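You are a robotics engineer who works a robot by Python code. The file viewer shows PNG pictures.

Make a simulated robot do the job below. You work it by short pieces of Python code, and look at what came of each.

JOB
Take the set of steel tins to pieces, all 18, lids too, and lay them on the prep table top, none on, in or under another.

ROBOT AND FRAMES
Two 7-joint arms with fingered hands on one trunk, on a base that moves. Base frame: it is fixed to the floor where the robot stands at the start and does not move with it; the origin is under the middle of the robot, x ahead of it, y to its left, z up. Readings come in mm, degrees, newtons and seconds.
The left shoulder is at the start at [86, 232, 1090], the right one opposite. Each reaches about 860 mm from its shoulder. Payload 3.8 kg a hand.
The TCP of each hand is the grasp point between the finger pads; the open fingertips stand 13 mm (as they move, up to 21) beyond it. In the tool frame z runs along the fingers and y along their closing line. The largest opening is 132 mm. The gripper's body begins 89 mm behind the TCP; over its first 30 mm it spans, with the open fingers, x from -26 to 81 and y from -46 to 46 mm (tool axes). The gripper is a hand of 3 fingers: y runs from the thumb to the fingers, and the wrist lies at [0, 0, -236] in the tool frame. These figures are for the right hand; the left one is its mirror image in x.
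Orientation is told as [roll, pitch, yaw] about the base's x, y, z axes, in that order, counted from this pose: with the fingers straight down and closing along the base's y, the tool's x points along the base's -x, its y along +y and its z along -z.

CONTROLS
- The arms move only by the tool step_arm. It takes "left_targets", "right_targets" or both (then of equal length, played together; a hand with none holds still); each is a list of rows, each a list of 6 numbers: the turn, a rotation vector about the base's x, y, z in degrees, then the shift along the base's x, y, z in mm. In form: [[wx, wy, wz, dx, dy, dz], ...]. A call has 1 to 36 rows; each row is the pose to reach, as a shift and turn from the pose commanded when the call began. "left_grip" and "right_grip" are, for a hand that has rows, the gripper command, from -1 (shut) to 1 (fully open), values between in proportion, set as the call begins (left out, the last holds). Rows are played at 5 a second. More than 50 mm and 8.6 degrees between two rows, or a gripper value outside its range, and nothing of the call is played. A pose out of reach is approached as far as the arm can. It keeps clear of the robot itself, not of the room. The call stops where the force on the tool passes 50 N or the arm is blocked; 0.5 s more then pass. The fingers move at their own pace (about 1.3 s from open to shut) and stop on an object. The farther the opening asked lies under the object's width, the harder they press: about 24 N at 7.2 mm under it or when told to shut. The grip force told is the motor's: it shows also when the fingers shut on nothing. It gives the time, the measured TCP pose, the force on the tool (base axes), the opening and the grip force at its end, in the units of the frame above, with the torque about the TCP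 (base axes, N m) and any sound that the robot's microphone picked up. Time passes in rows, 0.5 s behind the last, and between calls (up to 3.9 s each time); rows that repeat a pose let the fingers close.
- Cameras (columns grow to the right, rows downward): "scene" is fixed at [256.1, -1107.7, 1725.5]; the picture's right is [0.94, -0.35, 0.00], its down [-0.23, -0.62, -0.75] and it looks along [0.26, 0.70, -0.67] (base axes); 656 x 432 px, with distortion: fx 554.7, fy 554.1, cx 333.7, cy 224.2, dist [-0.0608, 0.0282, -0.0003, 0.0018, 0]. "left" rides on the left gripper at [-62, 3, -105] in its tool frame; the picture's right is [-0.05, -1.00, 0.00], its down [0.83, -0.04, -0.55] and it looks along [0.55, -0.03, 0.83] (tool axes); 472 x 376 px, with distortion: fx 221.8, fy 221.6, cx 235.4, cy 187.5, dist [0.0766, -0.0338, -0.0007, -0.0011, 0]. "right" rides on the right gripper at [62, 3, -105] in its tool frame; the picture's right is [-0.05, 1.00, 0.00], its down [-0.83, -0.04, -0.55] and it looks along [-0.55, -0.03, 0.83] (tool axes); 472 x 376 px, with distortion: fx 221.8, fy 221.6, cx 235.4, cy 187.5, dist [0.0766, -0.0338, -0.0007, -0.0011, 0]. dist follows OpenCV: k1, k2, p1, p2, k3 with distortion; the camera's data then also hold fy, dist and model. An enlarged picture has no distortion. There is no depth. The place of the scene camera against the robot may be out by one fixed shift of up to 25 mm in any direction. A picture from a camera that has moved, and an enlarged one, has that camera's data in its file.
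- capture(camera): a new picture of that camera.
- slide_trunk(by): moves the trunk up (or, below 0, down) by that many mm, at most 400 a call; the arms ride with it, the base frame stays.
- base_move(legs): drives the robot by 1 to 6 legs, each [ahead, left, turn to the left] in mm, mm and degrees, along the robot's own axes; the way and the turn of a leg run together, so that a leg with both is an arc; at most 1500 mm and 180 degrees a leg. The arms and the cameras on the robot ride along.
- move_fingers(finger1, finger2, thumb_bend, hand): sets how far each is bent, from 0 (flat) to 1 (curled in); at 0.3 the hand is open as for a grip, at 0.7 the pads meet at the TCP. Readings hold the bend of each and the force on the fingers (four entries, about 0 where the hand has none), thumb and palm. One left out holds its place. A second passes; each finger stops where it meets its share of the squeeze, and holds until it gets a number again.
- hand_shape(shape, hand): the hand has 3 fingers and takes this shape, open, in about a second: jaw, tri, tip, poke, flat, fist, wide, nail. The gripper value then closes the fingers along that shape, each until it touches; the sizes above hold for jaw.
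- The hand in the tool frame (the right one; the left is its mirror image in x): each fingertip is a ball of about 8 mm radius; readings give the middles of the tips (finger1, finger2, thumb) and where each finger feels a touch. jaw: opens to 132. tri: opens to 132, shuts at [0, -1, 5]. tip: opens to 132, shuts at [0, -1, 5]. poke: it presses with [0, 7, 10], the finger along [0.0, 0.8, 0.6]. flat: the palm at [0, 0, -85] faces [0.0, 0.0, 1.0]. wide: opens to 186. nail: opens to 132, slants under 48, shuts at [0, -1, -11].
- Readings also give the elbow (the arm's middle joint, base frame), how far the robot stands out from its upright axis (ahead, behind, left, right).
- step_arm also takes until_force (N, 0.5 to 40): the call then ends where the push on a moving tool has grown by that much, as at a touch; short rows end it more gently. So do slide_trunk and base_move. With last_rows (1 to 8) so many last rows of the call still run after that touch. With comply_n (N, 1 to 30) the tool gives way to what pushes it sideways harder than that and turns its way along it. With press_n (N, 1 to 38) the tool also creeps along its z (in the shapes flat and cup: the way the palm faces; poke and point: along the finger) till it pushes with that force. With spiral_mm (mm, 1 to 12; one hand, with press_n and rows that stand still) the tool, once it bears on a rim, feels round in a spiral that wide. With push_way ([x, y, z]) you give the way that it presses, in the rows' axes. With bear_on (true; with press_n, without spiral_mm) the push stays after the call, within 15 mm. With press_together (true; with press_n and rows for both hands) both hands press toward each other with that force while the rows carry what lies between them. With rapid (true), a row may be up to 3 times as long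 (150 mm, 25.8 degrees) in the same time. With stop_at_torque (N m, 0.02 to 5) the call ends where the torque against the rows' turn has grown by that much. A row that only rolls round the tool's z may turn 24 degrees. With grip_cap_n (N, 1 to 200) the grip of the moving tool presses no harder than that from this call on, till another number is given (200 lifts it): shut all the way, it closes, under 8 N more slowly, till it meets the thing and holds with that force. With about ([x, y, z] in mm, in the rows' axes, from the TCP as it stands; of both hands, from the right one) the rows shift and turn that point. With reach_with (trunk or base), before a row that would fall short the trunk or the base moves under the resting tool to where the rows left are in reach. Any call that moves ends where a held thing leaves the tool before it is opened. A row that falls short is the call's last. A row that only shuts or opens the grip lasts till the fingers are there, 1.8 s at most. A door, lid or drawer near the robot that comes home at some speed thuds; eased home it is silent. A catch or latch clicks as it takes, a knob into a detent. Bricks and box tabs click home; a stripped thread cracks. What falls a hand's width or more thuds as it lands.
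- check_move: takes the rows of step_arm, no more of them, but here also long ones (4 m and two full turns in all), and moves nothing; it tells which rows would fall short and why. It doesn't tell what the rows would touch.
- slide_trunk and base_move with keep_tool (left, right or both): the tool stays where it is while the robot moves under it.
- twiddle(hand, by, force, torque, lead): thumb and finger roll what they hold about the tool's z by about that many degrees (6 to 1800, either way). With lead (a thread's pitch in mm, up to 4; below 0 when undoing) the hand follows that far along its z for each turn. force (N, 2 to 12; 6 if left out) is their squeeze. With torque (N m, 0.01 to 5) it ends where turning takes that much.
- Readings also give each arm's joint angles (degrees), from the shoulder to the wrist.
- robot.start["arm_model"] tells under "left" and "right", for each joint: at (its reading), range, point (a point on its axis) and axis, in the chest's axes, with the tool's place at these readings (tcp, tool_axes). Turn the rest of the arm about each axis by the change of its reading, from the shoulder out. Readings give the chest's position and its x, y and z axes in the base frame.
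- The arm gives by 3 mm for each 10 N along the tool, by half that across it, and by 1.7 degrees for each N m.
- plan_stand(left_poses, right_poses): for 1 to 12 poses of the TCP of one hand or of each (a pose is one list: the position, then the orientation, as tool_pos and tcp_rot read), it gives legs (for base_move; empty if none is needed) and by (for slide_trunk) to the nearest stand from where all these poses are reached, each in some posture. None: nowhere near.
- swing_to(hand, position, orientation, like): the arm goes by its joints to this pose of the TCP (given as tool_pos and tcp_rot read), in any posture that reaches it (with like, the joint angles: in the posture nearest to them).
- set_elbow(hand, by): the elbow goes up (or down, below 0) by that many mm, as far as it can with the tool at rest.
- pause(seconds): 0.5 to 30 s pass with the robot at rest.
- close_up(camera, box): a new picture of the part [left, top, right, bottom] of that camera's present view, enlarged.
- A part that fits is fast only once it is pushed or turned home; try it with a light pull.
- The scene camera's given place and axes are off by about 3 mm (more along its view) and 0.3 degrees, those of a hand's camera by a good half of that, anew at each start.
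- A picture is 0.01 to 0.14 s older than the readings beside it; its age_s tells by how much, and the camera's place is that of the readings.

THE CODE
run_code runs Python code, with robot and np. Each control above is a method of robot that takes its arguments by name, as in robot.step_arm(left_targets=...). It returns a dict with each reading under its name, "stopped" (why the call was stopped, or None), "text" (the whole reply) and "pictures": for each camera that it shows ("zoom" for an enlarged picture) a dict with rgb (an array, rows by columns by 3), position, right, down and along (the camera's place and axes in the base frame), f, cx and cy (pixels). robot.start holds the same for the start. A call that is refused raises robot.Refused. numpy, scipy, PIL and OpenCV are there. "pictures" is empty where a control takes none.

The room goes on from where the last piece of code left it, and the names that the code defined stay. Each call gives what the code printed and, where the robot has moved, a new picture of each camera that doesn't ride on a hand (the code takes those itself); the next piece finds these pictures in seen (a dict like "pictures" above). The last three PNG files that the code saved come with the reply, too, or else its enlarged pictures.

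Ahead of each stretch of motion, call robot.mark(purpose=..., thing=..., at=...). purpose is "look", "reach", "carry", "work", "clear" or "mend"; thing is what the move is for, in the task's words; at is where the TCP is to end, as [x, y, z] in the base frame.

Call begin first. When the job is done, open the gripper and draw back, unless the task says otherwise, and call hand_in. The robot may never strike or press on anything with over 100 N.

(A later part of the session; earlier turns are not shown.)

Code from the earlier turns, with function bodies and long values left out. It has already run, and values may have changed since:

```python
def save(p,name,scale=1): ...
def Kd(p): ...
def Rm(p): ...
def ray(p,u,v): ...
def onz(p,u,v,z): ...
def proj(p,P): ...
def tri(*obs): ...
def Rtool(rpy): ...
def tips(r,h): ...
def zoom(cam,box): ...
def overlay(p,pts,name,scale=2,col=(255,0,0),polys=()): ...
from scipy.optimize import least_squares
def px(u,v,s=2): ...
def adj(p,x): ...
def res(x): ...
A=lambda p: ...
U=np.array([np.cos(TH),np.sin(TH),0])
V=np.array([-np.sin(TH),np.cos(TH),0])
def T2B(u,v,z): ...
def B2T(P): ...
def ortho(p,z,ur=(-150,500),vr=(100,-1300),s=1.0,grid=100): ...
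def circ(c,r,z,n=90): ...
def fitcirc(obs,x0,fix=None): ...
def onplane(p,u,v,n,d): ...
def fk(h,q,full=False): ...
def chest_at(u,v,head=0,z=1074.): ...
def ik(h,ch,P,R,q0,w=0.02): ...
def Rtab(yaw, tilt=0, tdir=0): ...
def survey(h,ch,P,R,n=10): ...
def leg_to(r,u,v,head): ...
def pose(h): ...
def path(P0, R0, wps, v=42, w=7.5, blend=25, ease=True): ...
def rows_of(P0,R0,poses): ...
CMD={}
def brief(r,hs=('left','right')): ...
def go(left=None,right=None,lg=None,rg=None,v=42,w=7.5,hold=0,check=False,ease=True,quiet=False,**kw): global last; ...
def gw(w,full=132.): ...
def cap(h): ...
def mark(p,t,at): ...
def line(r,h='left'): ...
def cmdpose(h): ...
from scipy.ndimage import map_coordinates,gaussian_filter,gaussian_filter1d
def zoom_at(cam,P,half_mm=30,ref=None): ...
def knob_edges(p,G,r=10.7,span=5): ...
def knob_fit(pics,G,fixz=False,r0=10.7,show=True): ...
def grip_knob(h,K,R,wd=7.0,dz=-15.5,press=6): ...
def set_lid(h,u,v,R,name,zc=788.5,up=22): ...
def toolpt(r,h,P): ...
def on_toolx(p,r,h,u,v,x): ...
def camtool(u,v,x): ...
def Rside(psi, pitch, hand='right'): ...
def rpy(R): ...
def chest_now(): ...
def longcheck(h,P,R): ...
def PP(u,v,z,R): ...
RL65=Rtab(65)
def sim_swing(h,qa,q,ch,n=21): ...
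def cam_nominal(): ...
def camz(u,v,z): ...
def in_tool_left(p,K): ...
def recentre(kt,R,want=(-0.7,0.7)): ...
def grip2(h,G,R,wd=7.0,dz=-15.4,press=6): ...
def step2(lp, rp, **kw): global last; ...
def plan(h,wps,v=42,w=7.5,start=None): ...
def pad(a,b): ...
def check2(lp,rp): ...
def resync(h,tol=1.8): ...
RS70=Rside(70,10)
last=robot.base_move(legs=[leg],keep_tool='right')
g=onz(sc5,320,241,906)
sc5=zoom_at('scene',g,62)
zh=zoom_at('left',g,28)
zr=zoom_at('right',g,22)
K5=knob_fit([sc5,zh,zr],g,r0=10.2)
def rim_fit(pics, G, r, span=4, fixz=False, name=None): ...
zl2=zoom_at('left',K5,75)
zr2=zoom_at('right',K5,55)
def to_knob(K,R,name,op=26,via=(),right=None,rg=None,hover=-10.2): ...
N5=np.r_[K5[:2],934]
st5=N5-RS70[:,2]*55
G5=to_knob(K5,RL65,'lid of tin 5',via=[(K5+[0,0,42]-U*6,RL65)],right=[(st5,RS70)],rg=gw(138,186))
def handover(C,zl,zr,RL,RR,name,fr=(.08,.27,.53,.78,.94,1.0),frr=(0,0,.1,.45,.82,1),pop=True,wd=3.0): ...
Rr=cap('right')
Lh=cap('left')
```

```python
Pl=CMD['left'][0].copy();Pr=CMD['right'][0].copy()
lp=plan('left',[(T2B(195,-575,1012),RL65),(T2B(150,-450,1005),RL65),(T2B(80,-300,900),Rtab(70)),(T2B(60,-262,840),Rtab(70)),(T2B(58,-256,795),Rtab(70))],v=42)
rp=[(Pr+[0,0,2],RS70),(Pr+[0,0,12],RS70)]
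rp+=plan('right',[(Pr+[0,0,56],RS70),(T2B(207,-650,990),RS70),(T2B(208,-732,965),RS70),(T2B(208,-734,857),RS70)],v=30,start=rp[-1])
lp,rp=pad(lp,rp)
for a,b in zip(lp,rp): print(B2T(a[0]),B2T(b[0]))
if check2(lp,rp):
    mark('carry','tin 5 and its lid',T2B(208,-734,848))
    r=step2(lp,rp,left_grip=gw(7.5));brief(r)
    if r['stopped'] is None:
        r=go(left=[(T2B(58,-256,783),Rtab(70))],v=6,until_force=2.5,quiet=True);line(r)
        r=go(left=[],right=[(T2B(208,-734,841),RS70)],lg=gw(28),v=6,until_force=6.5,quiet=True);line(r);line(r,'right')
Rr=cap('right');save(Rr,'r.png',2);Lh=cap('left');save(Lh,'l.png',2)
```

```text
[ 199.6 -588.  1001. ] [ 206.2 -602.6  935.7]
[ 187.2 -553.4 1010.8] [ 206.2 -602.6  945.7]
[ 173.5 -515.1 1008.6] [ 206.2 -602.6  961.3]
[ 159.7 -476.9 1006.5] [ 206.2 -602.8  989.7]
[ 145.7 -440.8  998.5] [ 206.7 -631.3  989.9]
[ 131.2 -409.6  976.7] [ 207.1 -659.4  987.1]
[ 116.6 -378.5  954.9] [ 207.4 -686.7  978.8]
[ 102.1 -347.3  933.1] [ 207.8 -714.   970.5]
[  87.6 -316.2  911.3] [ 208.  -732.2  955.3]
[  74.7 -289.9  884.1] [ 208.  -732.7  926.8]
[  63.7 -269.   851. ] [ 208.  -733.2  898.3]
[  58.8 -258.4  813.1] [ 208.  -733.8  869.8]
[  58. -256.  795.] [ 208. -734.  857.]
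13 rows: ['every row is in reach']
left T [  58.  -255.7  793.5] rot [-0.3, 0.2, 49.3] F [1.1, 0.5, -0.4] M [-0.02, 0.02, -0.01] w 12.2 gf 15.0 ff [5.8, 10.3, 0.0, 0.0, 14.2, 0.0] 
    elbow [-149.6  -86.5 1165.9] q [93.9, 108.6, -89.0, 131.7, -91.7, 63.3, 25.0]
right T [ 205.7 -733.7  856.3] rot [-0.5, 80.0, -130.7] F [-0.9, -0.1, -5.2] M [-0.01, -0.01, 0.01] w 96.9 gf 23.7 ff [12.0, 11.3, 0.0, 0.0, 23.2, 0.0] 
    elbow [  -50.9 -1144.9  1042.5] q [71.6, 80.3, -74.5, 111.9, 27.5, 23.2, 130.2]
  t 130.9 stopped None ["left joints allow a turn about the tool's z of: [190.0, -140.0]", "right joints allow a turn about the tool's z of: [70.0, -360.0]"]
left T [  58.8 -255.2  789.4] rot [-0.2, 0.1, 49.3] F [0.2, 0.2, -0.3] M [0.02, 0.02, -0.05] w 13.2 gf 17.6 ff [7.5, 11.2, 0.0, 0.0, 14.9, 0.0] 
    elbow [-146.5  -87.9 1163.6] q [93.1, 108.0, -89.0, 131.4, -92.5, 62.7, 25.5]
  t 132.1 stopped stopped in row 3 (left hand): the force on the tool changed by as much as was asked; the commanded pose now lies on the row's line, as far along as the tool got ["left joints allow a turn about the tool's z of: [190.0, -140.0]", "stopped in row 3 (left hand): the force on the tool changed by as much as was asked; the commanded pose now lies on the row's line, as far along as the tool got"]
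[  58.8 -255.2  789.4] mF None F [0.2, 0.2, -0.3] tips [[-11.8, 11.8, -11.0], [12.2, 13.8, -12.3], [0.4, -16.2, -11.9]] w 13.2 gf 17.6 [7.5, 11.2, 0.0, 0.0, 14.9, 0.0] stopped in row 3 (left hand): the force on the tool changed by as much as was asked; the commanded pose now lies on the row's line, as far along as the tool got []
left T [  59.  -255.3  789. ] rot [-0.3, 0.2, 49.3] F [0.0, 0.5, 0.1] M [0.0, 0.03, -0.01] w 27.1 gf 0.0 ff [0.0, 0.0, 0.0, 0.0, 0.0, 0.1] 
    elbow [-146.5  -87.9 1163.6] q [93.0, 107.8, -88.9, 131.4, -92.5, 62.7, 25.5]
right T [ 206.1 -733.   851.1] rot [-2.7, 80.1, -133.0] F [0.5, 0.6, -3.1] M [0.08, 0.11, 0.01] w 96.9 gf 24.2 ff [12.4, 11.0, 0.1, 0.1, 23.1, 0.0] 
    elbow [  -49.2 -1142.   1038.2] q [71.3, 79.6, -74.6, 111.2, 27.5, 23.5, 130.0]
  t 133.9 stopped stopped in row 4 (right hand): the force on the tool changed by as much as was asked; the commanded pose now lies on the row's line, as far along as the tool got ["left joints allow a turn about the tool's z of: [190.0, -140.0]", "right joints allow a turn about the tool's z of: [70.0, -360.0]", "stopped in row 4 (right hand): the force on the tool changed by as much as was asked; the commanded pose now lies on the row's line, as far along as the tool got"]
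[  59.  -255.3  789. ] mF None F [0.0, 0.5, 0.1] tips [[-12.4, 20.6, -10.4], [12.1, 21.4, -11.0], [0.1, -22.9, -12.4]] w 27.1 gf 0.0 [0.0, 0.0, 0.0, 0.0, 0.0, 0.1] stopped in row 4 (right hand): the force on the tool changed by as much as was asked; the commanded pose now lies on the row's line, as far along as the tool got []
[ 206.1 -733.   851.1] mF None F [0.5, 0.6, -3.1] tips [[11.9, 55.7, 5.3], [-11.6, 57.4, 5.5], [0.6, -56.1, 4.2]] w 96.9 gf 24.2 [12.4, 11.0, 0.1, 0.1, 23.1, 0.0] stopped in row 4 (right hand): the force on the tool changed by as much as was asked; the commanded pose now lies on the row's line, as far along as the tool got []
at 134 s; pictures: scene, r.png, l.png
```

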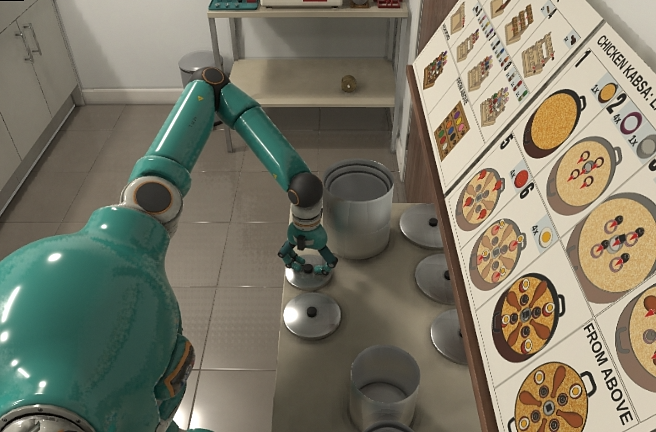

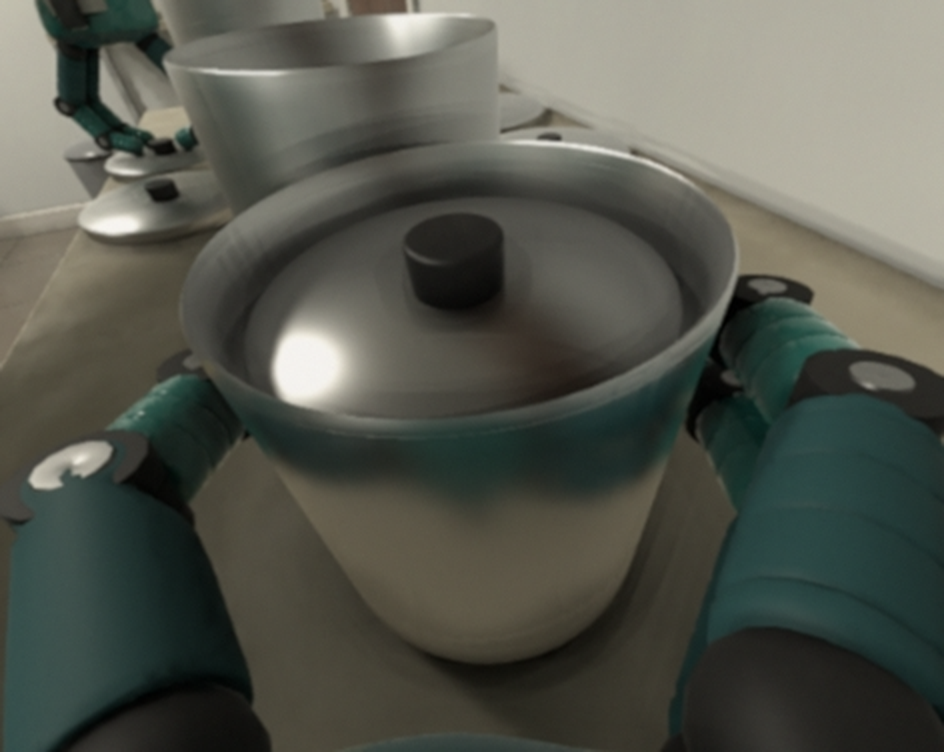

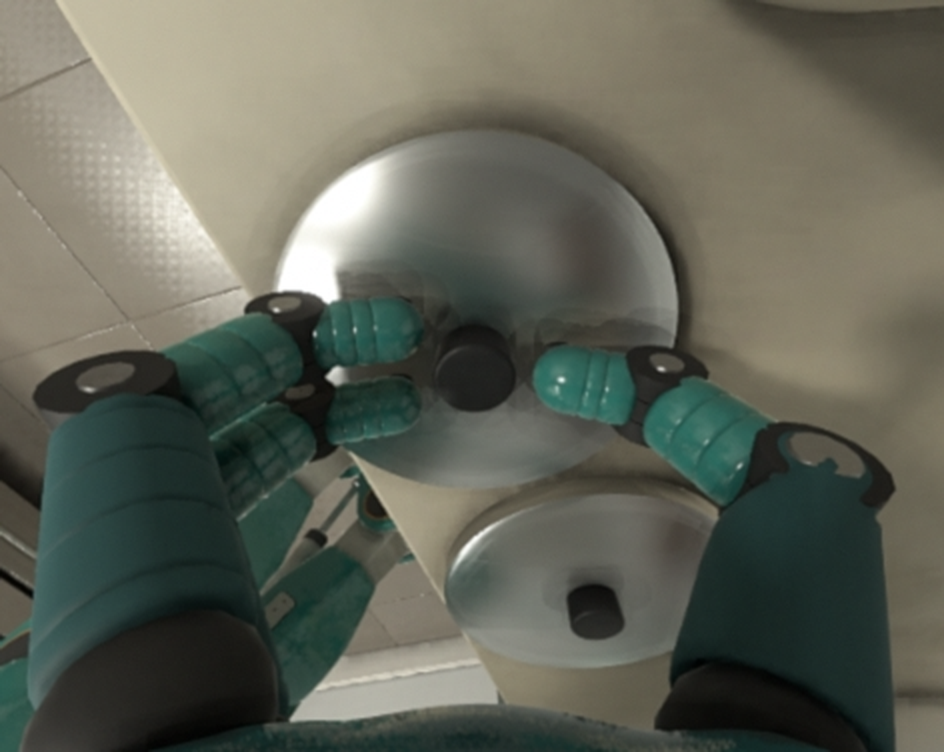

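```python
resync('left');resync('right')
r=go(right=[(T2B(207,-733.5,848.3),RS70)],v=3,quiet=True);line(r,'right')
zr=zoom_at('right',T2B(206,-735,886),22)
mark('clear','tin 5',T2B(187,-785,925))
r=go(right=[],left=[(T2B(58,-257,816),Rtab(70))],rg=gw(125,186),hold=1,quiet=True);line(r,'right')
g=T2B(205,-735,886)
K6=knob_fit([zoom_at('right',g,22)],g,fixz=True,r0=10.2)
N6=np.r_[K6[:2],916];st6=N6-RS70[:,2]*55
lp=plan('left',[(T2B(80,-330,880),RL65),(T2B(165,-560,950),RL65),(np.r_[K6[:2],925]+V*15,RL65),(np.r_[K6[:2],889],RL65)],v=45)
rp=plan('right',[(T2B(201,-748,890),RS70),(st6,RS70)],v=25)
lp,rp=pad(lp,rp)
if check2(lp,rp):
    mark('reach','lid of tin 6',K6+[0,0,-15])
    r=step2(lp+lp[-1:],rp+rp[-1:],left_grip=gw(20));brief(r)
zh=zoom_at('left',K6,28);zr=zoom_at('right',K6,22)
K6=knob_fit([zh,zr],K6,r0=10.2)
zl2=zoom_at('left',K6,60);zr2=zoom_at('right',K6,55);save(zl2,'a.png',2);save(zr2,'b.png',2)
```

```text
[ 208.4 -732.7  851.3] mF None F [-0.7, 0.8, 3.0] tips [[11.9, 55.7, 5.3], [-11.9, 56.7, 5.0], [0.6, -56.1, 4.2]] w 96.8 gf 24.2 [12.5, 10.4, 0.1, 0.0, 23.4, 0.0]  []
[ 207.8 -732.3  851.1] mF None F [-0.5, 0.8, -0.2] tips [[12.2, 63.3, 5.0], [-12.3, 63.6, 4.9], [0.2, -64.5, 3.8]] w 107.5 gf 0.1 [0.0, 0.1, 0.0, 0.0, 0.0, 0.0]  []
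knob T [ 202.4 -738.9  886. ] r 10.05 med res 0.05
14 rows: ['every row is in reach']
left T [ 200.6 -740.3  889.1] rot [0.2, 0.0, 44.8] F [-0.6, -0.2, -0.1] M [0.03, -0.03, -0.03] w 19.6 gf 0.0 ff [0.0, 0.0, 0.0, 0.0, 0.0, 0.1] 
    elbow [ 103.2 -457.9 1136.1] q [122.5, 20.6, -79.6, 71.0, -82.0, 87.8, 51.5]
right T [ 184.5 -790.8  926.3] rot [2.0, 79.8, -128.5] F [-0.2, 0.2, -0.2] M [-0.05, 0.02, 0.01] w 123.9 gf 0.1 ff [0.1, 0.1, 0.0, 0.0, 0.0, 0.1] 
    elbow [ -101.9 -1171.4  1114.7] q [75.6, 95.9, -75.7, 118.7, 25.7, 30.1, 138.5]
  t 140.1 stopped None ["left joints allow a turn about the tool's z of: [220.0, -120.0]", "right joints allow a turn about the tool's z of: [40.0, -360.0]"]
knob T [ 205.  -731.8  882.4] r 10.6 med res 0.06
at 140 s; pictures: scene, k1.png, a.png, b.png
```

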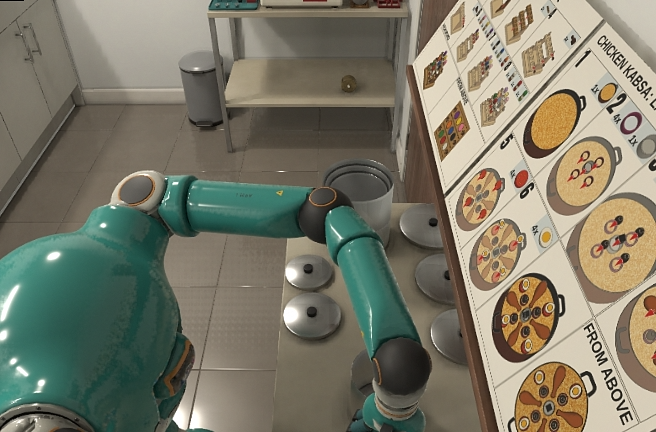

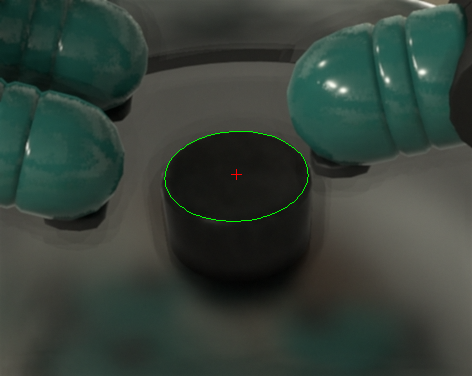

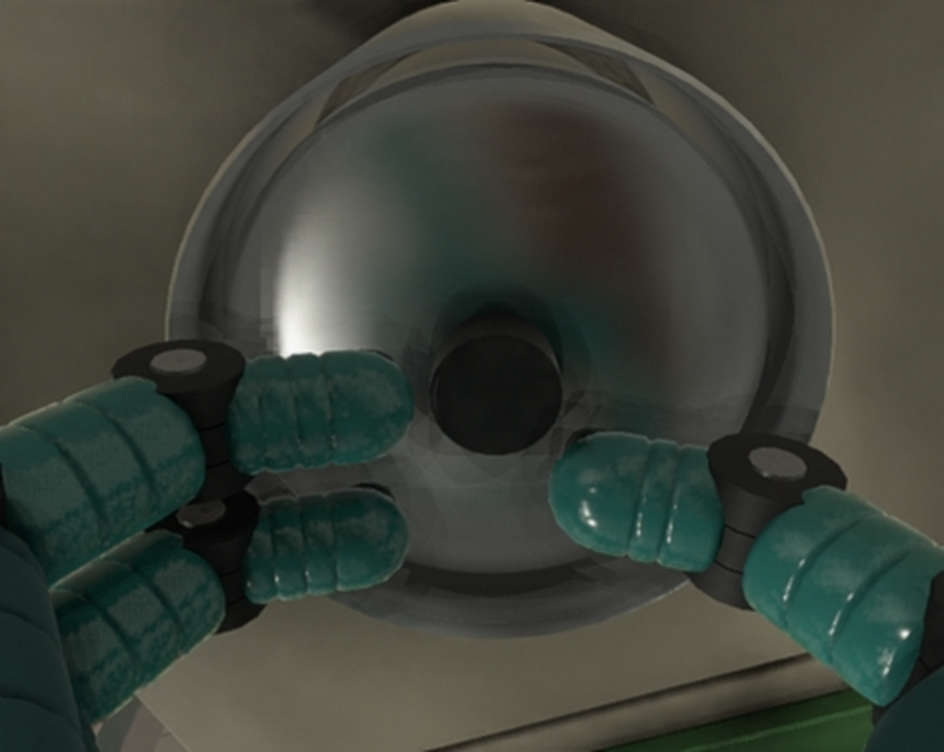

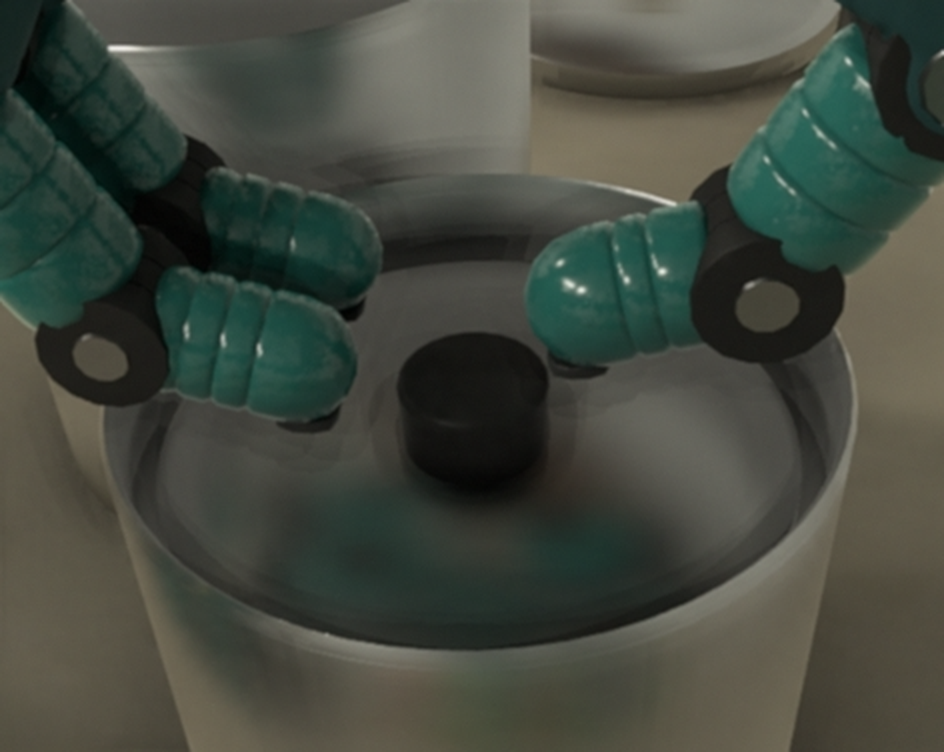

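```python
Kl=knob_fit([zh],K6+[0,0,2],r0=10.2,show=False);print('free z',in_tool_left(zh,Kl))
for z in(884,886,888):
    Kl=knob_fit([zh],onz(zh,*proj(zh,K6)[0],z),fixz=True,r0=10.2,show=False);print(in_tool_left(zh,Kl))
for z in(886,888,890):
    x,e=fitcirc([(zl2,*px(*q)) for q in[(167,310),(200,205),(310,80),(480,33),(640,68),(770,165),(833,320),(640,600),(490,637),(380,617)]],[*K6[:2],50,0],fix=z);print(z,in_tool_left(zl2,np.r_[x[:2],z]),x[2],e)
    x,e=fitcirc([(zr2,*px(*q)) for q in[(104,440),(150,545),(280,622),(470,650),(680,605),(810,510),(857,405),(600,182),(470,175)]],[*K6[:2],50,0],fix=z);print('   right cam',B2T(np.r_[x[:2],z]),x[2],e)
r=last
print('thumb knuckle',on_toolx(zr2,r,'left',*px(768,304),9),on_toolx(zr2,r,'left',*px(844,290),9),on_toolx(zr2,r,'left',*px(768,361),9))
print('f2 knuckle',on_toolx(zr2,r,'left',*px(100,358),21),on_toolx(zr2,r,'left',*px(36,345),21),on_toolx(zr2,r,'left',*px(115,406),21))
print('balls',on_toolx(zr2,r,'left',*px(585,295),0),on_toolx(zr2,r,'left',*px(295,358),12), r['left_fingertips'])
```

```text
knob T [ 207.6 -735.8  886.1] r 10.2 med res 0.01
free z [-6.9 -4.   2.3]
knob T [ 207.2 -736.9  884. ] r 10.32 med res 0.03
[-5.7 -4.1  4.4]
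knob T [ 207.5 -735.8  886. ] r 10.2 med res 0.01
[-6.8 -4.   2.4]
knob T [ 207.9 -734.7  888. ] r 10.08 med res 0.04
[-8.  -3.9  0.4]
886 [-6.2 -3.8  2.4] 49.78927122690424 1.0520050665572995
   right cam [ 204.5 -733.7  886. ] 52.50928048526561 0.5463969953643186
888 [-7.2 -3.6  0.4] 48.86295921585859 1.0324356248661388
   right cam [ 203.6 -736.   888. ] 51.63339968677043 0.5372761736926677
890 [-8.3 -3.5 -1.6] 47.936647193322315 1.0128587410542664
   right cam [ 202.8 -738.4  890. ] 50.75751093983027 0.5281690551001503
thumb knuckle [  9.  -37.8 -20.1] [  9.  -46.4 -22.2] [  9.  -38.9 -11.5]
f2 knuckle [ 21.   40.8 -19.8] [ 21.   48.1 -21.6] [ 21.   40.6 -12.4]
balls [  0.  -16.2 -14.7] [ 12.   19.8 -13.2] [[-11.9, 17.3, -11.2], [12.2, 18.3, -11.5], [0.1, -19.2, -11.4]]
at 140 s; pictures: none, as the robot has not moved
```

```python
d=recentre([-6.7,-3.9],RL65,want=(-0.8,-0.3));G6=np.r_[CMD['left'][0][:2]+d[:2],886];print(B2T(G6))
r=go(left=[(np.r_[G6[:2],886.5],RL65)],v=10,quiet=True);line(r)
zh=zoom_at('left',Kl,28);Kl=knob_fit([zh],T2B(207.5,-735.8,886),fixz=True,r0=10.2,show=False);kt=in_tool_left(zh,Kl);print(kt)
G6[:2]+=0.8*recentre(kt,RL65,want=(-0.8,-0.3))[:2]
r=go(left=[(np.r_[G6[:2],884],RL65),(np.r_[G6[:2],868],RL65)],v=5,until_force=3,quiet=True);line(r)
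zl2=zoom_at('left',K6,60);zr2=zoom_at('right',K6,55);save(zl2,'a.png',2);save(zr2,'b.png',2)
```

```text
[ 208.1 -735.   886. ]
[ 207.1 -736.   886.8] mF None F [0.0, -0.9, 0.3] tips [[-11.9, 17.3, -11.2], [12.2, 18.3, -11.5], [0.1, -19.2, -11.4]] w 19.6 gf 0.0 [0.0, 0.0, 0.0, 0.1, 0.0, 0.0]  []
knob T [ 207.3 -733.9  886. ] r 10.14 med res 0.03
[-1.4 -1.1 -0.7]
left T [ 208.9 -736.8  870.7] rot [0.0, 0.1, 44.9] F [0.2, 0.7, 0.5] M [-0.03, -0.03, 0.01] w 19.6 gf 0.1 ff [0.6, 0.1, 0.0, 0.1, 1.8, 0.0] 
    elbow [ 103.4 -451.6 1123.4] q [120.7, 20.7, -80.5, 70.8, -83.3, 86.2, 50.8]
  t 142.5 stopped stopped in row 5 (left hand): the force on the tool changed by as much as was asked; the commanded pose now lies on the row's line, as far along as the tool got ["left joints allow a turn about the tool's z of: [220.0, -120.0]", "stopped in row 5 (left hand): the force on the tool changed by as much as was asked; the commanded pose now lies on the row's line, as far along as the tool got"]
[ 208.9 -736.8  870.7] mF None F [0.2, 0.7, 0.5] tips [[-11.9, 17.3, -11.2], [12.2, 18.3, -11.5], [0.1, -19.2, -11.4]] w 19.6 gf 0.1 [0.6, 0.1, 0.0, 0.1, 1.8, 0.0] stopped in row 5 (left hand): the force on the tool changed by as much as was asked; the commanded pose now lies on the row's line, as far along as the tool got []
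at 142 s; pictures: scene, a.png, b.png
```

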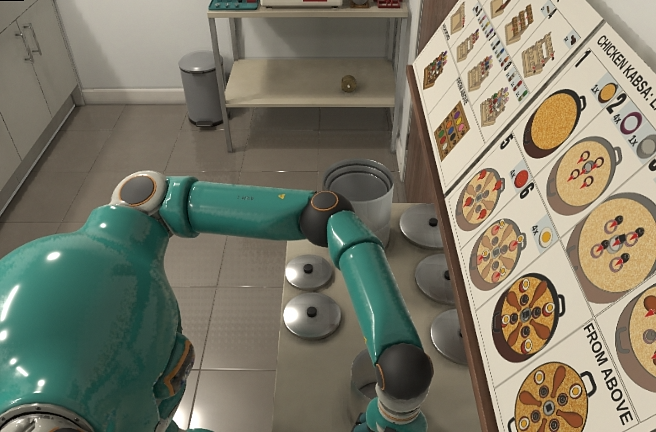

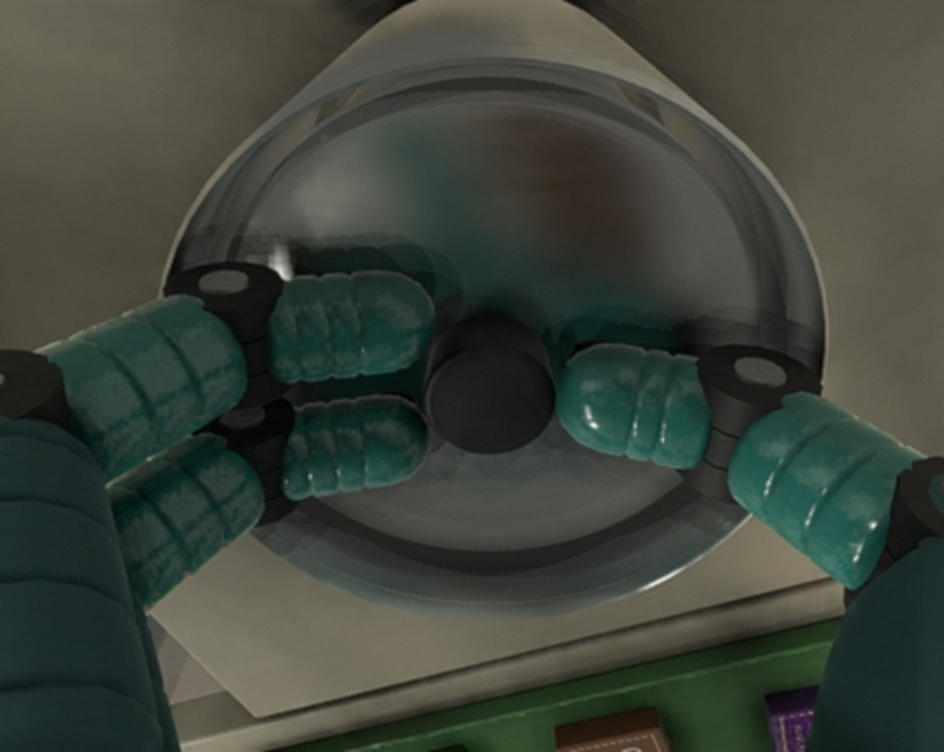

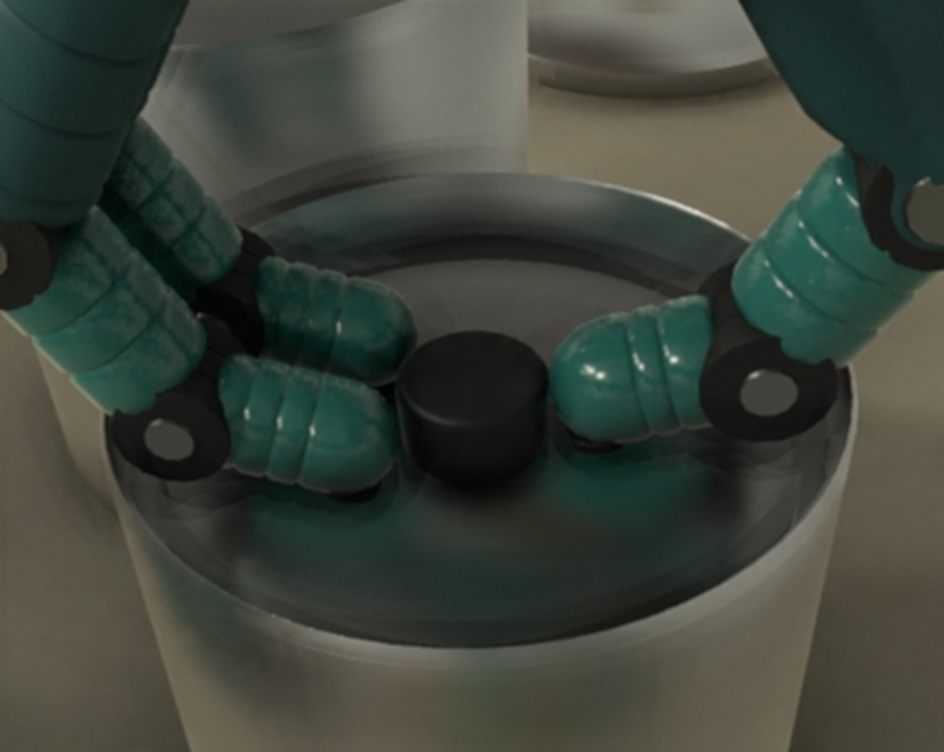

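```python
r=go(left=[],lg=gw(6),hold=5,press_n=6,quiet=True);line(r)
P,_=pose('left');CMD['left']=(np.r_[G6[:2],P[2]-0.4*r['left_contact_force'][2]],RL65)
mark('carry','tin 6',np.r_[G6[:2],953])
r=go(left=[(CMD['left'][0]+[0,0,14],RL65)],v=5,hold=1,quiet=True);line(r)
zr3=zoom_at('right',K6,55);save(zr3,'a.png',2)
if -4.6<r['left_contact_force'][2]<-2:
    r=handover(T2B(207,-735,0),953,916,RL65,RS70,'tin 6',wd=2.9)
Rr=cap('right');save(Rr,'r.png',2);Lh=cap('left');save(Lh,'l.png',2)
```

```text
[ 208.3 -736.2  868.4] mF [-0.18, 0.17, 5.11] F [0.4, 0.2, 7.4] tips [[-11.8, 13.2, -11.1], [12.6, 15.7, -12.3], [0.3, -15.9, -13.1]] w 14.0 gf 24.6 [9.3, 13.9, 0.0, 0.1, 20.9, 0.0]  []
[ 209.7 -735.7  880.1] mF None F [1.5, 0.4, -3.0] tips [[-11.5, 12.7, -11.0], [12.0, 16.3, -10.2], [0.2, -14.7, -12.9]] w 12.4 gf 22.3 [8.6, 11.6, 0.0, 0.1, 19.0, 0.0]  []
[ 207.4 -735.4  954.9] mF None F [-0.5, -0.7, -3.7] tips [[-11.5, 12.7, -11.0], [12.0, 16.3, -10.2], [0.2, -14.7, -12.9]] w 12.4 gf 21.2 [8.8, 11.6, 0.0, 0.0, 18.1, 0.0]  []
[ 209.8 -733.1  916.3] mF None F [-0.3, 0.2, 0.5] tips [[12.5, 70.8, 4.9], [-12.3, 69.7, 5.3], [0.3, -71.8, 4.4]] w 123.9 gf 0.1 [0.0, 0.0, 0.1, 0.1, 0.0, 0.1]  []
[ 207.5 -735.5  954.8] mF [-0.36, 0.06, -3.64] F [-0.7, -0.5, -4.2] tips [[-11.5, 12.7, -11.0], [12.0, 16.3, -10.2], [0.5, -15.0, -12.9]] w 12.3 gf 21.6 [9.0, 13.1, 0.0, 0.0, 19.3, 0.0]  []
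[ 210.1 -733.   916.8] mF [0.3, 0.08, -0.01] F [0.0, 0.5, 0.8] tips [[11.5, 46.9, 6.0], [-11.8, 48.4, 4.2], [-0.1, -49.5, 3.7]] w 79.7 gf 24.3 [11.3, 12.6, 0.1, 0.0, 24.1, 0.0]  []
[ 208.2 -736.5  969.9] mF None F [0.1, 0.1, 0.2] tips [[-11.5, 12.7, -11.0], [12.0, 16.3, -10.2], [0.5, -15.0, -12.9]] w 12.4 gf 23.9 [11.1, 13.8, 0.0, 0.0, 22.4, 0.0]  ['heard: pop']
[ 210.1 -733.3  916.2] mF None F [-0.3, -0.7, -3.0] tips [[11.5, 46.9, 6.0], [-11.8, 48.4, 4.2], [-0.1, -49.5, 3.7]] w 79.6 gf 23.8 [10.9, 12.5, 0.1, 0.0, 24.0, 0.0]  ['heard: pop']
at 152 s; pictures: scene, a.png, r.png, l.png
```

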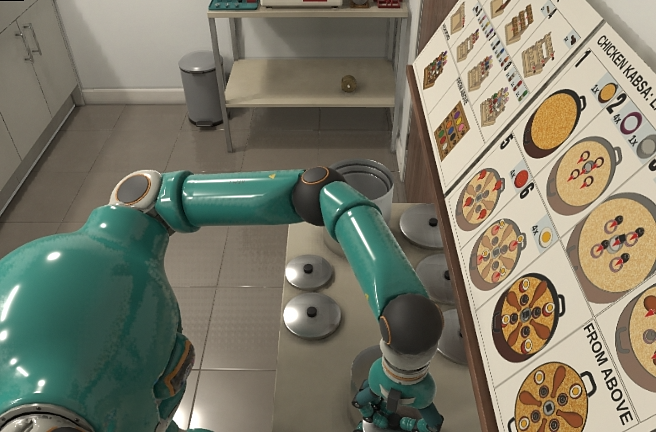

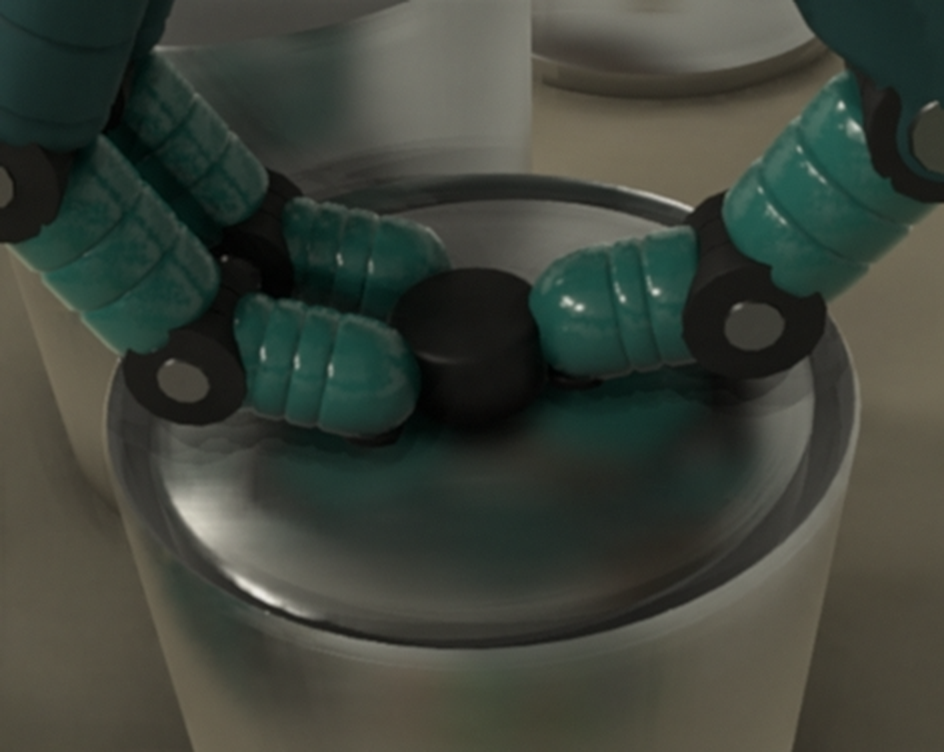

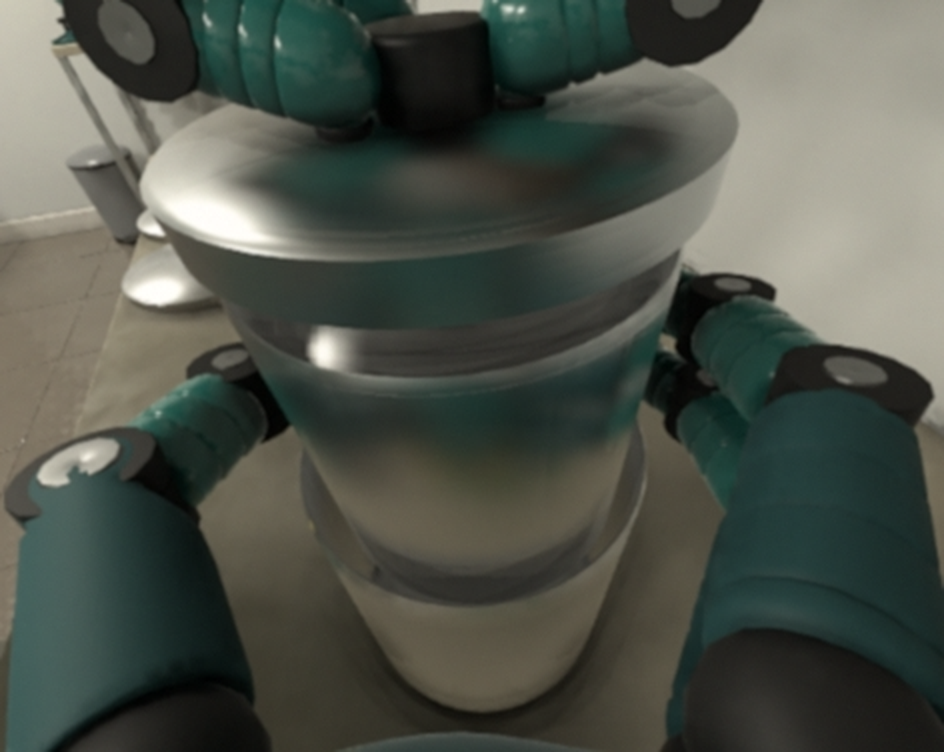

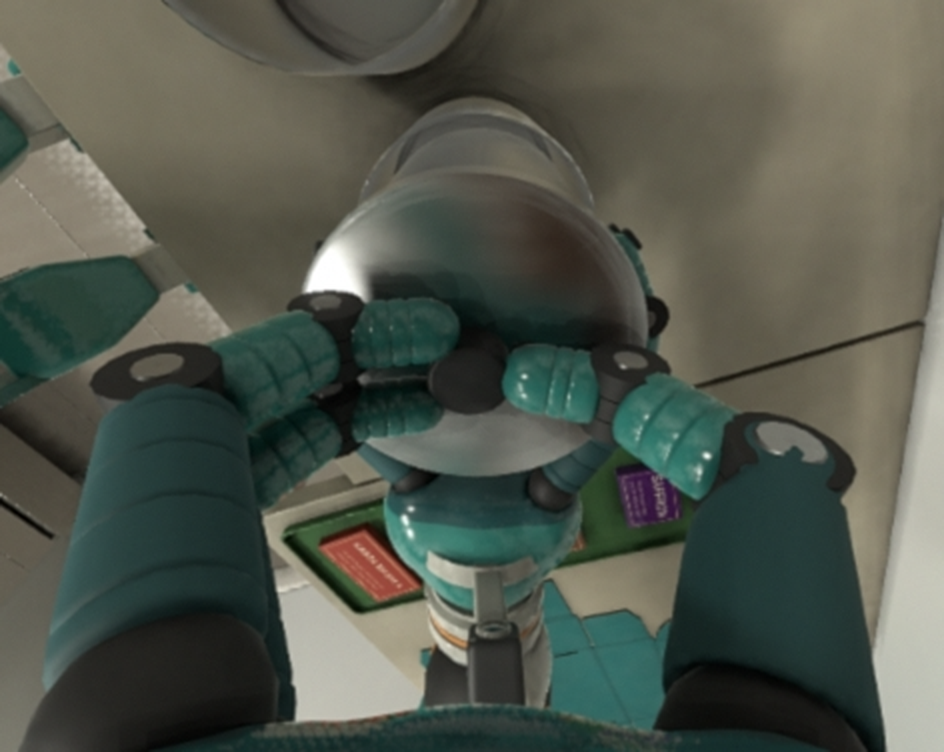

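```python
RS85=Rside(85,10);RL80=Rtab(80)
Pl=CMD['left'][0].copy();Pr=CMD['right'][0].copy()
lp=plan('left',[(T2B(198,-705,990),RL65),(T2B(150,-590,975),Rtab(70)),(T2B(70,-512,890),RL80),(T2B(55,-505,795),RL80)],v=40)
rp=[(Pr+[0,0,2],RS70),(Pr+[0,0,12],RS70)]
rp+=plan('right',[(Pr+[0,0,40],RS70),(T2B(150,-722,955),Rside(76,10)),(T2B(85,-697,930),RS85),(T2B(72,-690,890),RS85),(T2B(72,-690,840),RS85)],v=30,start=rp[-1])
lp,rp=pad(lp,rp)
for a,b in zip(lp,rp): print(B2T(a[0]),B2T(b[0]))
if check2(lp,rp):
    mark('carry','tin 6 and its lid',T2B(72,-690,833))
    r=step2(lp,rp,left_grip=gw(8));brief(r)
    if r['stopped'] is None:
        r=go(left=[(T2B(55,-505,783),RL80)],v=6,until_force=2.5,quiet=True);line(r)
        r=go(left=[],right=[(T2B(72,-690,826),RS85)],lg=gw(28),v=6,until_force=5,quiet=True);line(r);line(r,'right')
Rr=cap('right');save(Rr,'r.png',2);Lh=cap('left');save(Lh,'l.png',2)
```

```text
[ 202.3 -719.3  979.5] [ 207.7 -733.1  917.7]
[ 191.  -688.3  987.8] [ 207.7 -733.1  927.7]
[ 177.1 -655.   983.5] [ 207.7 -733.1  943.1]
[ 163.2 -621.6  979.1] [ 192.3 -730.2  955.5]
[ 148.9 -588.9  973.8] [ 164.7 -724.8  955.2]
[ 128.2 -568.7  951.8] [ 138.4 -717.5  950.5]
[ 107.4 -548.5  929.7] [ 113.7 -708.   941. ]
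[  86.6 -528.2  907.7] [  88.9 -698.5  931.5]
[  68.9 -511.5  882.9] [  77.8 -693.1  907.8]
[  63.2 -508.8  847. ] [  72.  -690.   880.8]
[  57.5 -506.2  811.1] [  72.  -690.   852.7]
[  55. -505.  795.] [  72. -690.  840.]
12 rows: ['every row is in reach']
left T [  54.9 -505.4  796.2] rot [0.1, -0.1, 59.6] F [0.6, -0.2, -0.9] M [-0.03, 0.01, 0.01] w 12.9 gf 15.9 ff [6.7, 9.9, 0.1, 0.1, 17.6, 0.1] 
    elbow [  55.7 -215.5 1094.7] q [103.6, 62.6, -83.5, 134.9, -98.0, 79.0, 86.2]
right T [  73.1 -691.7  840.6] rot [1.2, 79.6, -114.2] F [0.8, -1.1, -3.4] M [0.0, -0.01, -0.01] w 79.7 gf 24.1 ff [11.0, 12.4, 0.1, 0.1, 23.9, 0.0] 
    elbow [  -62.4 -1151.3  1034.7] q [68.3, 81.4, -79.5, 125.4, 17.8, 23.5, 127.5]
  t 154.5 stopped None ["left joints allow a turn about the tool's z of: [260.0, -90.0]", "right joints allow a turn about the tool's z of: [90.0, -360.0]"]
left T [  55.3 -505.8  788. ] rot [0.1, -0.1, 59.6] F [0.3, -1.0, 0.5] M [0.0, 0.04, -0.01] w 13.3 gf 17.2 ff [7.4, 11.5, 0.0, 0.1, 16.7, 0.1] 
    elbow [  58.2 -215.8 1087.3] q [102.5, 62.1, -84.1, 134.4, -99.6, 78.7, 86.2]
  t 155.8 stopped stopped in row 3 (left hand): the force on the tool changed by as much as was asked; the commanded pose now lies on the row's line, as far along as the tool got ["left joints allow a turn about the tool's z of: [260.0, -90.0]", "stopped in row 3 (left hand): the force on the tool changed by as much as was asked; the commanded pose now lies on the row's line, as far along as the tool got"]
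[  55.3 -505.8  788. ] mF None F [0.3, -1.0, 0.5] tips [[-11.5, 12.7, -11.0], [11.6, 14.7, -11.8], [-0.3, -15.7, -12.7]] w 13.3 gf 17.2 [7.4, 11.5, 0.0, 0.1, 16.7, 0.1] stopped in row 3 (left hand): the force on the tool changed by as much as was asked; the commanded pose now lies on the row's line, as far along as the tool got []
left T [  55.4 -505.9  787.5] rot [0.1, -0.1, 59.6] F [-0.1, -1.4, 0.6] M [0.01, 0.03, -0.02] w 28.0 gf 0.1 ff [0.0, 0.0, 0.0, 0.0, 0.1, 0.0] 
    elbow [  58.2 -215.8 1087.3] q [102.4, 62.0, -84.1, 134.3, -99.7, 78.7, 86.1]
right T [  71.8 -690.5  832.9] rot [0.0, 79.7, -115.3] F [-0.7, 0.5, -2.3] M [0.0, 0.08, 0.01] w 79.7 gf 24.0 ff [11.4, 12.3, 0.0, 0.1, 24.1, 0.0] 
    elbow [  -60.5 -1151.   1030.4] q [67.6, 80.4, -79.7, 124.4, 17.6, 23.6, 126.9]
  t 157.2 stopped stopped in row 4 (right hand): the force on the tool changed by as much as was asked; the commanded pose now lies on the row's line, as far along as the tool got ["left joints allow a turn about the tool's z of: [260.0, -90.0]", "right joints allow a turn about the tool's z of: [90.0, -360.0]", "stopped in row 4 (right hand): the force on the tool changed by as much as was asked; the commanded pose now lies on the row's line, as far along as the tool got"]
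[  55.4 -505.9  787.5] mF None F [-0.1, -1.4, 0.6] tips [[-12.2, 21.5, -11.1], [11.3, 22.5, -11.1], [-0.1, -24.2, -11.9]] w 28.0 gf 0.1 [0.0, 0.0, 0.0, 0.0, 0.1, 0.0] stopped in row 4 (right hand): the force on the tool changed by as much as was asked; the commanded pose now lies on the row's line, as far along as the tool got []
[  71.8 -690.5  832.9] mF None F [-0.7, 0.5, -2.3] tips [[11.5, 46.9, 6.0], [-11.8, 48.4, 4.2], [0.1, -48.3, 4.4]] w 79.7 gf 24.0 [11.4, 12.3, 0.0, 0.1, 24.1, 0.0] stopped in row 4 (right hand): the force on the tool changed by as much as was asked; the commanded pose now lies on the row's line, as far along as the tool got []
at 157 s; pictures: scene, r.png, l.png
```

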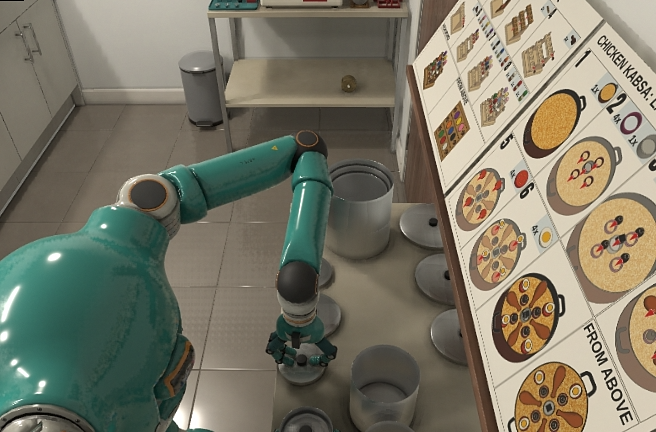

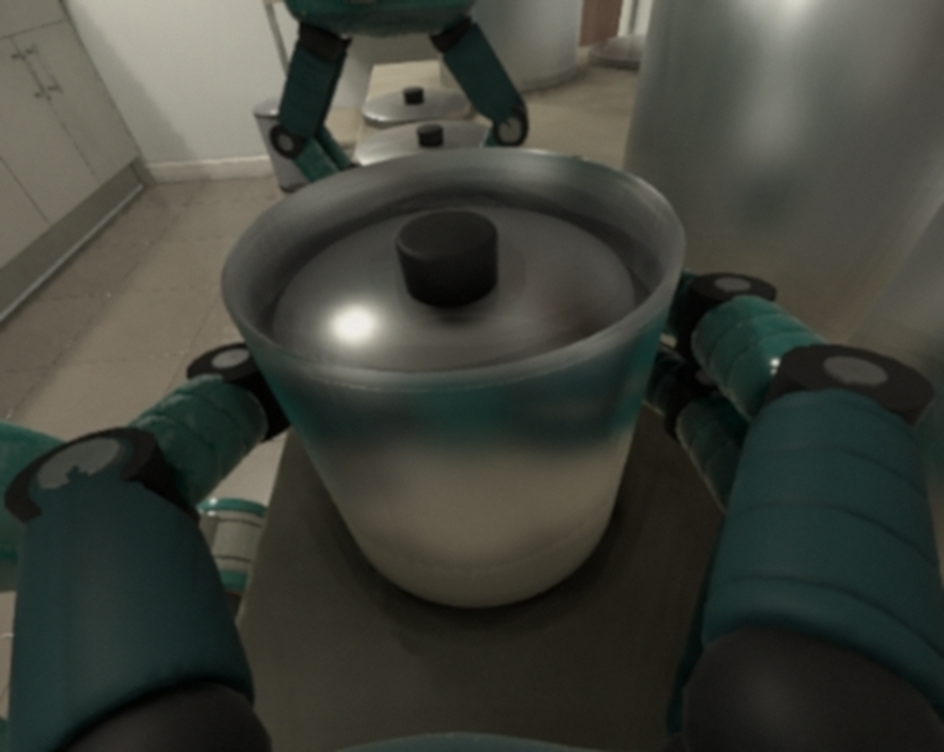

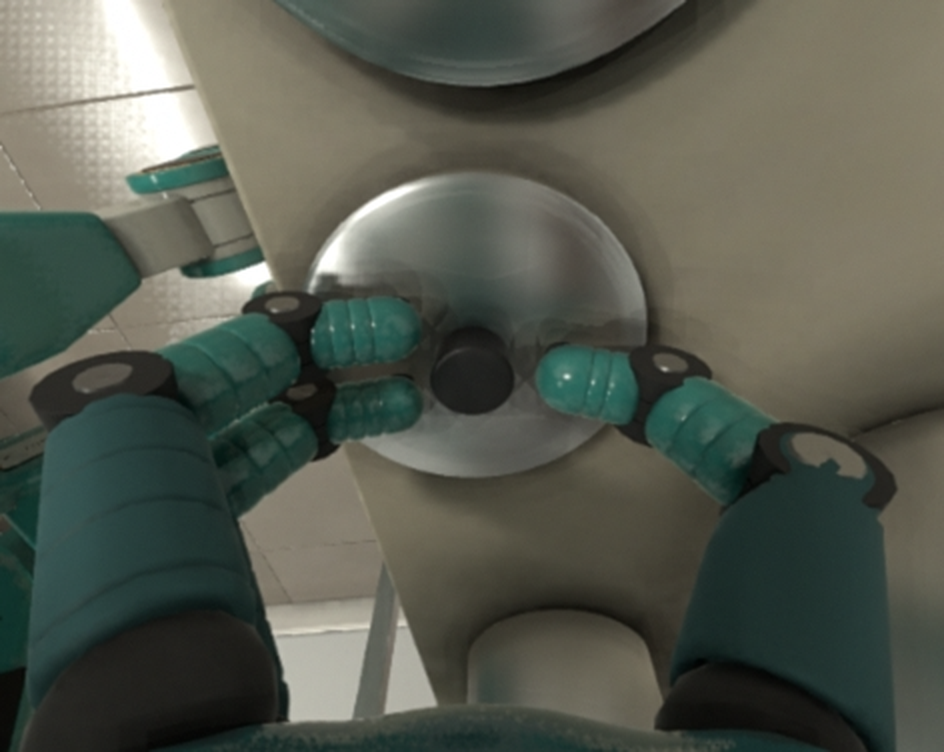

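```python
resync('left');resync('right')
r=go(right=[(T2B(72,-690.3,831),RS85)],v=3,quiet=True);line(r,'right')
mark('clear','tin 6',T2B(68,-738,912))
r=go(right=[],left=[(T2B(55,-507,816),RL80)],rg=gw(103,186),hold=1,quiet=True);line(r,'right')
g=T2B(71,-691,868)
K7=knob_fit([zoom_at('right',g,22)],g,fixz=True,r0=10.2);K7=T2B(72,-692,868)
RS85b=Rside(85,18)
N7=np.r_[K7[:2],897];st7=N7-RS85b[:,2]*52
r=go(left=[(T2B(64,-580,880),RL80),(T2B(68,-630,915),RL80)],right=[(T2B(70,-708,872),Rside(85,14)),(st7,RS85b)],v=36,quiet=True);line(r);line(r,'right')
mark('reach','tin 7',K7+[0,0,3])
last=robot.hand_shape(shape='jaw',hand='left')
r=go(left=[(K7+[0,0,38]+V*8,RL80),(K7+[0,0,24],RL80)],lg=gw(24),v=25,hold=3);print(r['left_fingertips'])
zh=zoom_at('left',K7,28);Kl=knob_fit([zh],K7,r0=10.2);print(in_tool_left(zh,Kl))
zl2=zoom_at('left',K7,60);zr2=zoom_at('right',K7+[0,0,15],55);save(zl2,'a.png',2);save(zr2,'b.png',2)
```

```text
[  72.2 -690.7  832.4] mF None F [0.3, -0.1, 2.6] tips [[11.5, 46.9, 6.0], [-11.8, 48.4, 4.2], [0.1, -48.3, 4.4]] w 79.7 gf 23.8 [11.5, 11.9, 0.0, 0.0, 24.1, 0.1]  []
[  73.6 -689.7  831.1] mF None F [0.5, -0.5, 0.2] tips [[12.4, 51.6, 5.8], [-11.1, 52.6, 4.9], [-0.1, -54.2, 3.7]] w 87.6 gf 0.0 [0.1, 0.0, 0.0, 0.0, 0.0, 0.0]  []
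knob T [  69.7 -696.8  868. ] r 10.04 med res 0.04
[  65.4 -629.1  915. ] mF None F [-0.3, -1.0, 0.5] tips [[-12.2, 21.5, -11.1], [11.3, 22.5, -11.1], [-0.4, -23.1, -12.7]] w 28.5 gf 0.2 [0.0, 0.0, 0.0, 0.0, 0.0, 0.0]  []
[  70.6 -742.8  912.3] mF None F [-1.2, 0.4, -0.1] tips [[12.9, 58.4, 6.0], [-12.0, 58.9, 4.8], [0.5, -60.6, 3.3]] w 101.9 gf 0.0 [0.1, 0.1, 0.0, 0.1, 0.0, 0.0]  []
left T [  71.9 -693.   892.2] rot [0.1, -0.1, 59.6] F [0.9, 0.7, 0.7] M [0.0, 0.02, -0.01] w 32.0 gf 9.1 ff [0.0, 0.1, 0.0, 0.0, 0.0, 0.0] 
    elbow [ 110.8 -397.  1139.7] q [120.6, 31.5, -76.2, 108.4, -82.8, 87.4, 93.0]
  t 163.9 stopped None ["left joints allow a turn about the tool's z of: [260.0, -80.0]"]
[[-12.4, 21.7, 4.9], [12.0, 21.3, 4.7], [0.0, -27.8, 4.2]]
knob T [  72.5 -693.3  867.6] r 10.2 med res 0.02
[-0.8 -2.9 23.5]
at 164 s; pictures: scene, k0.png, a.png, b.png
```

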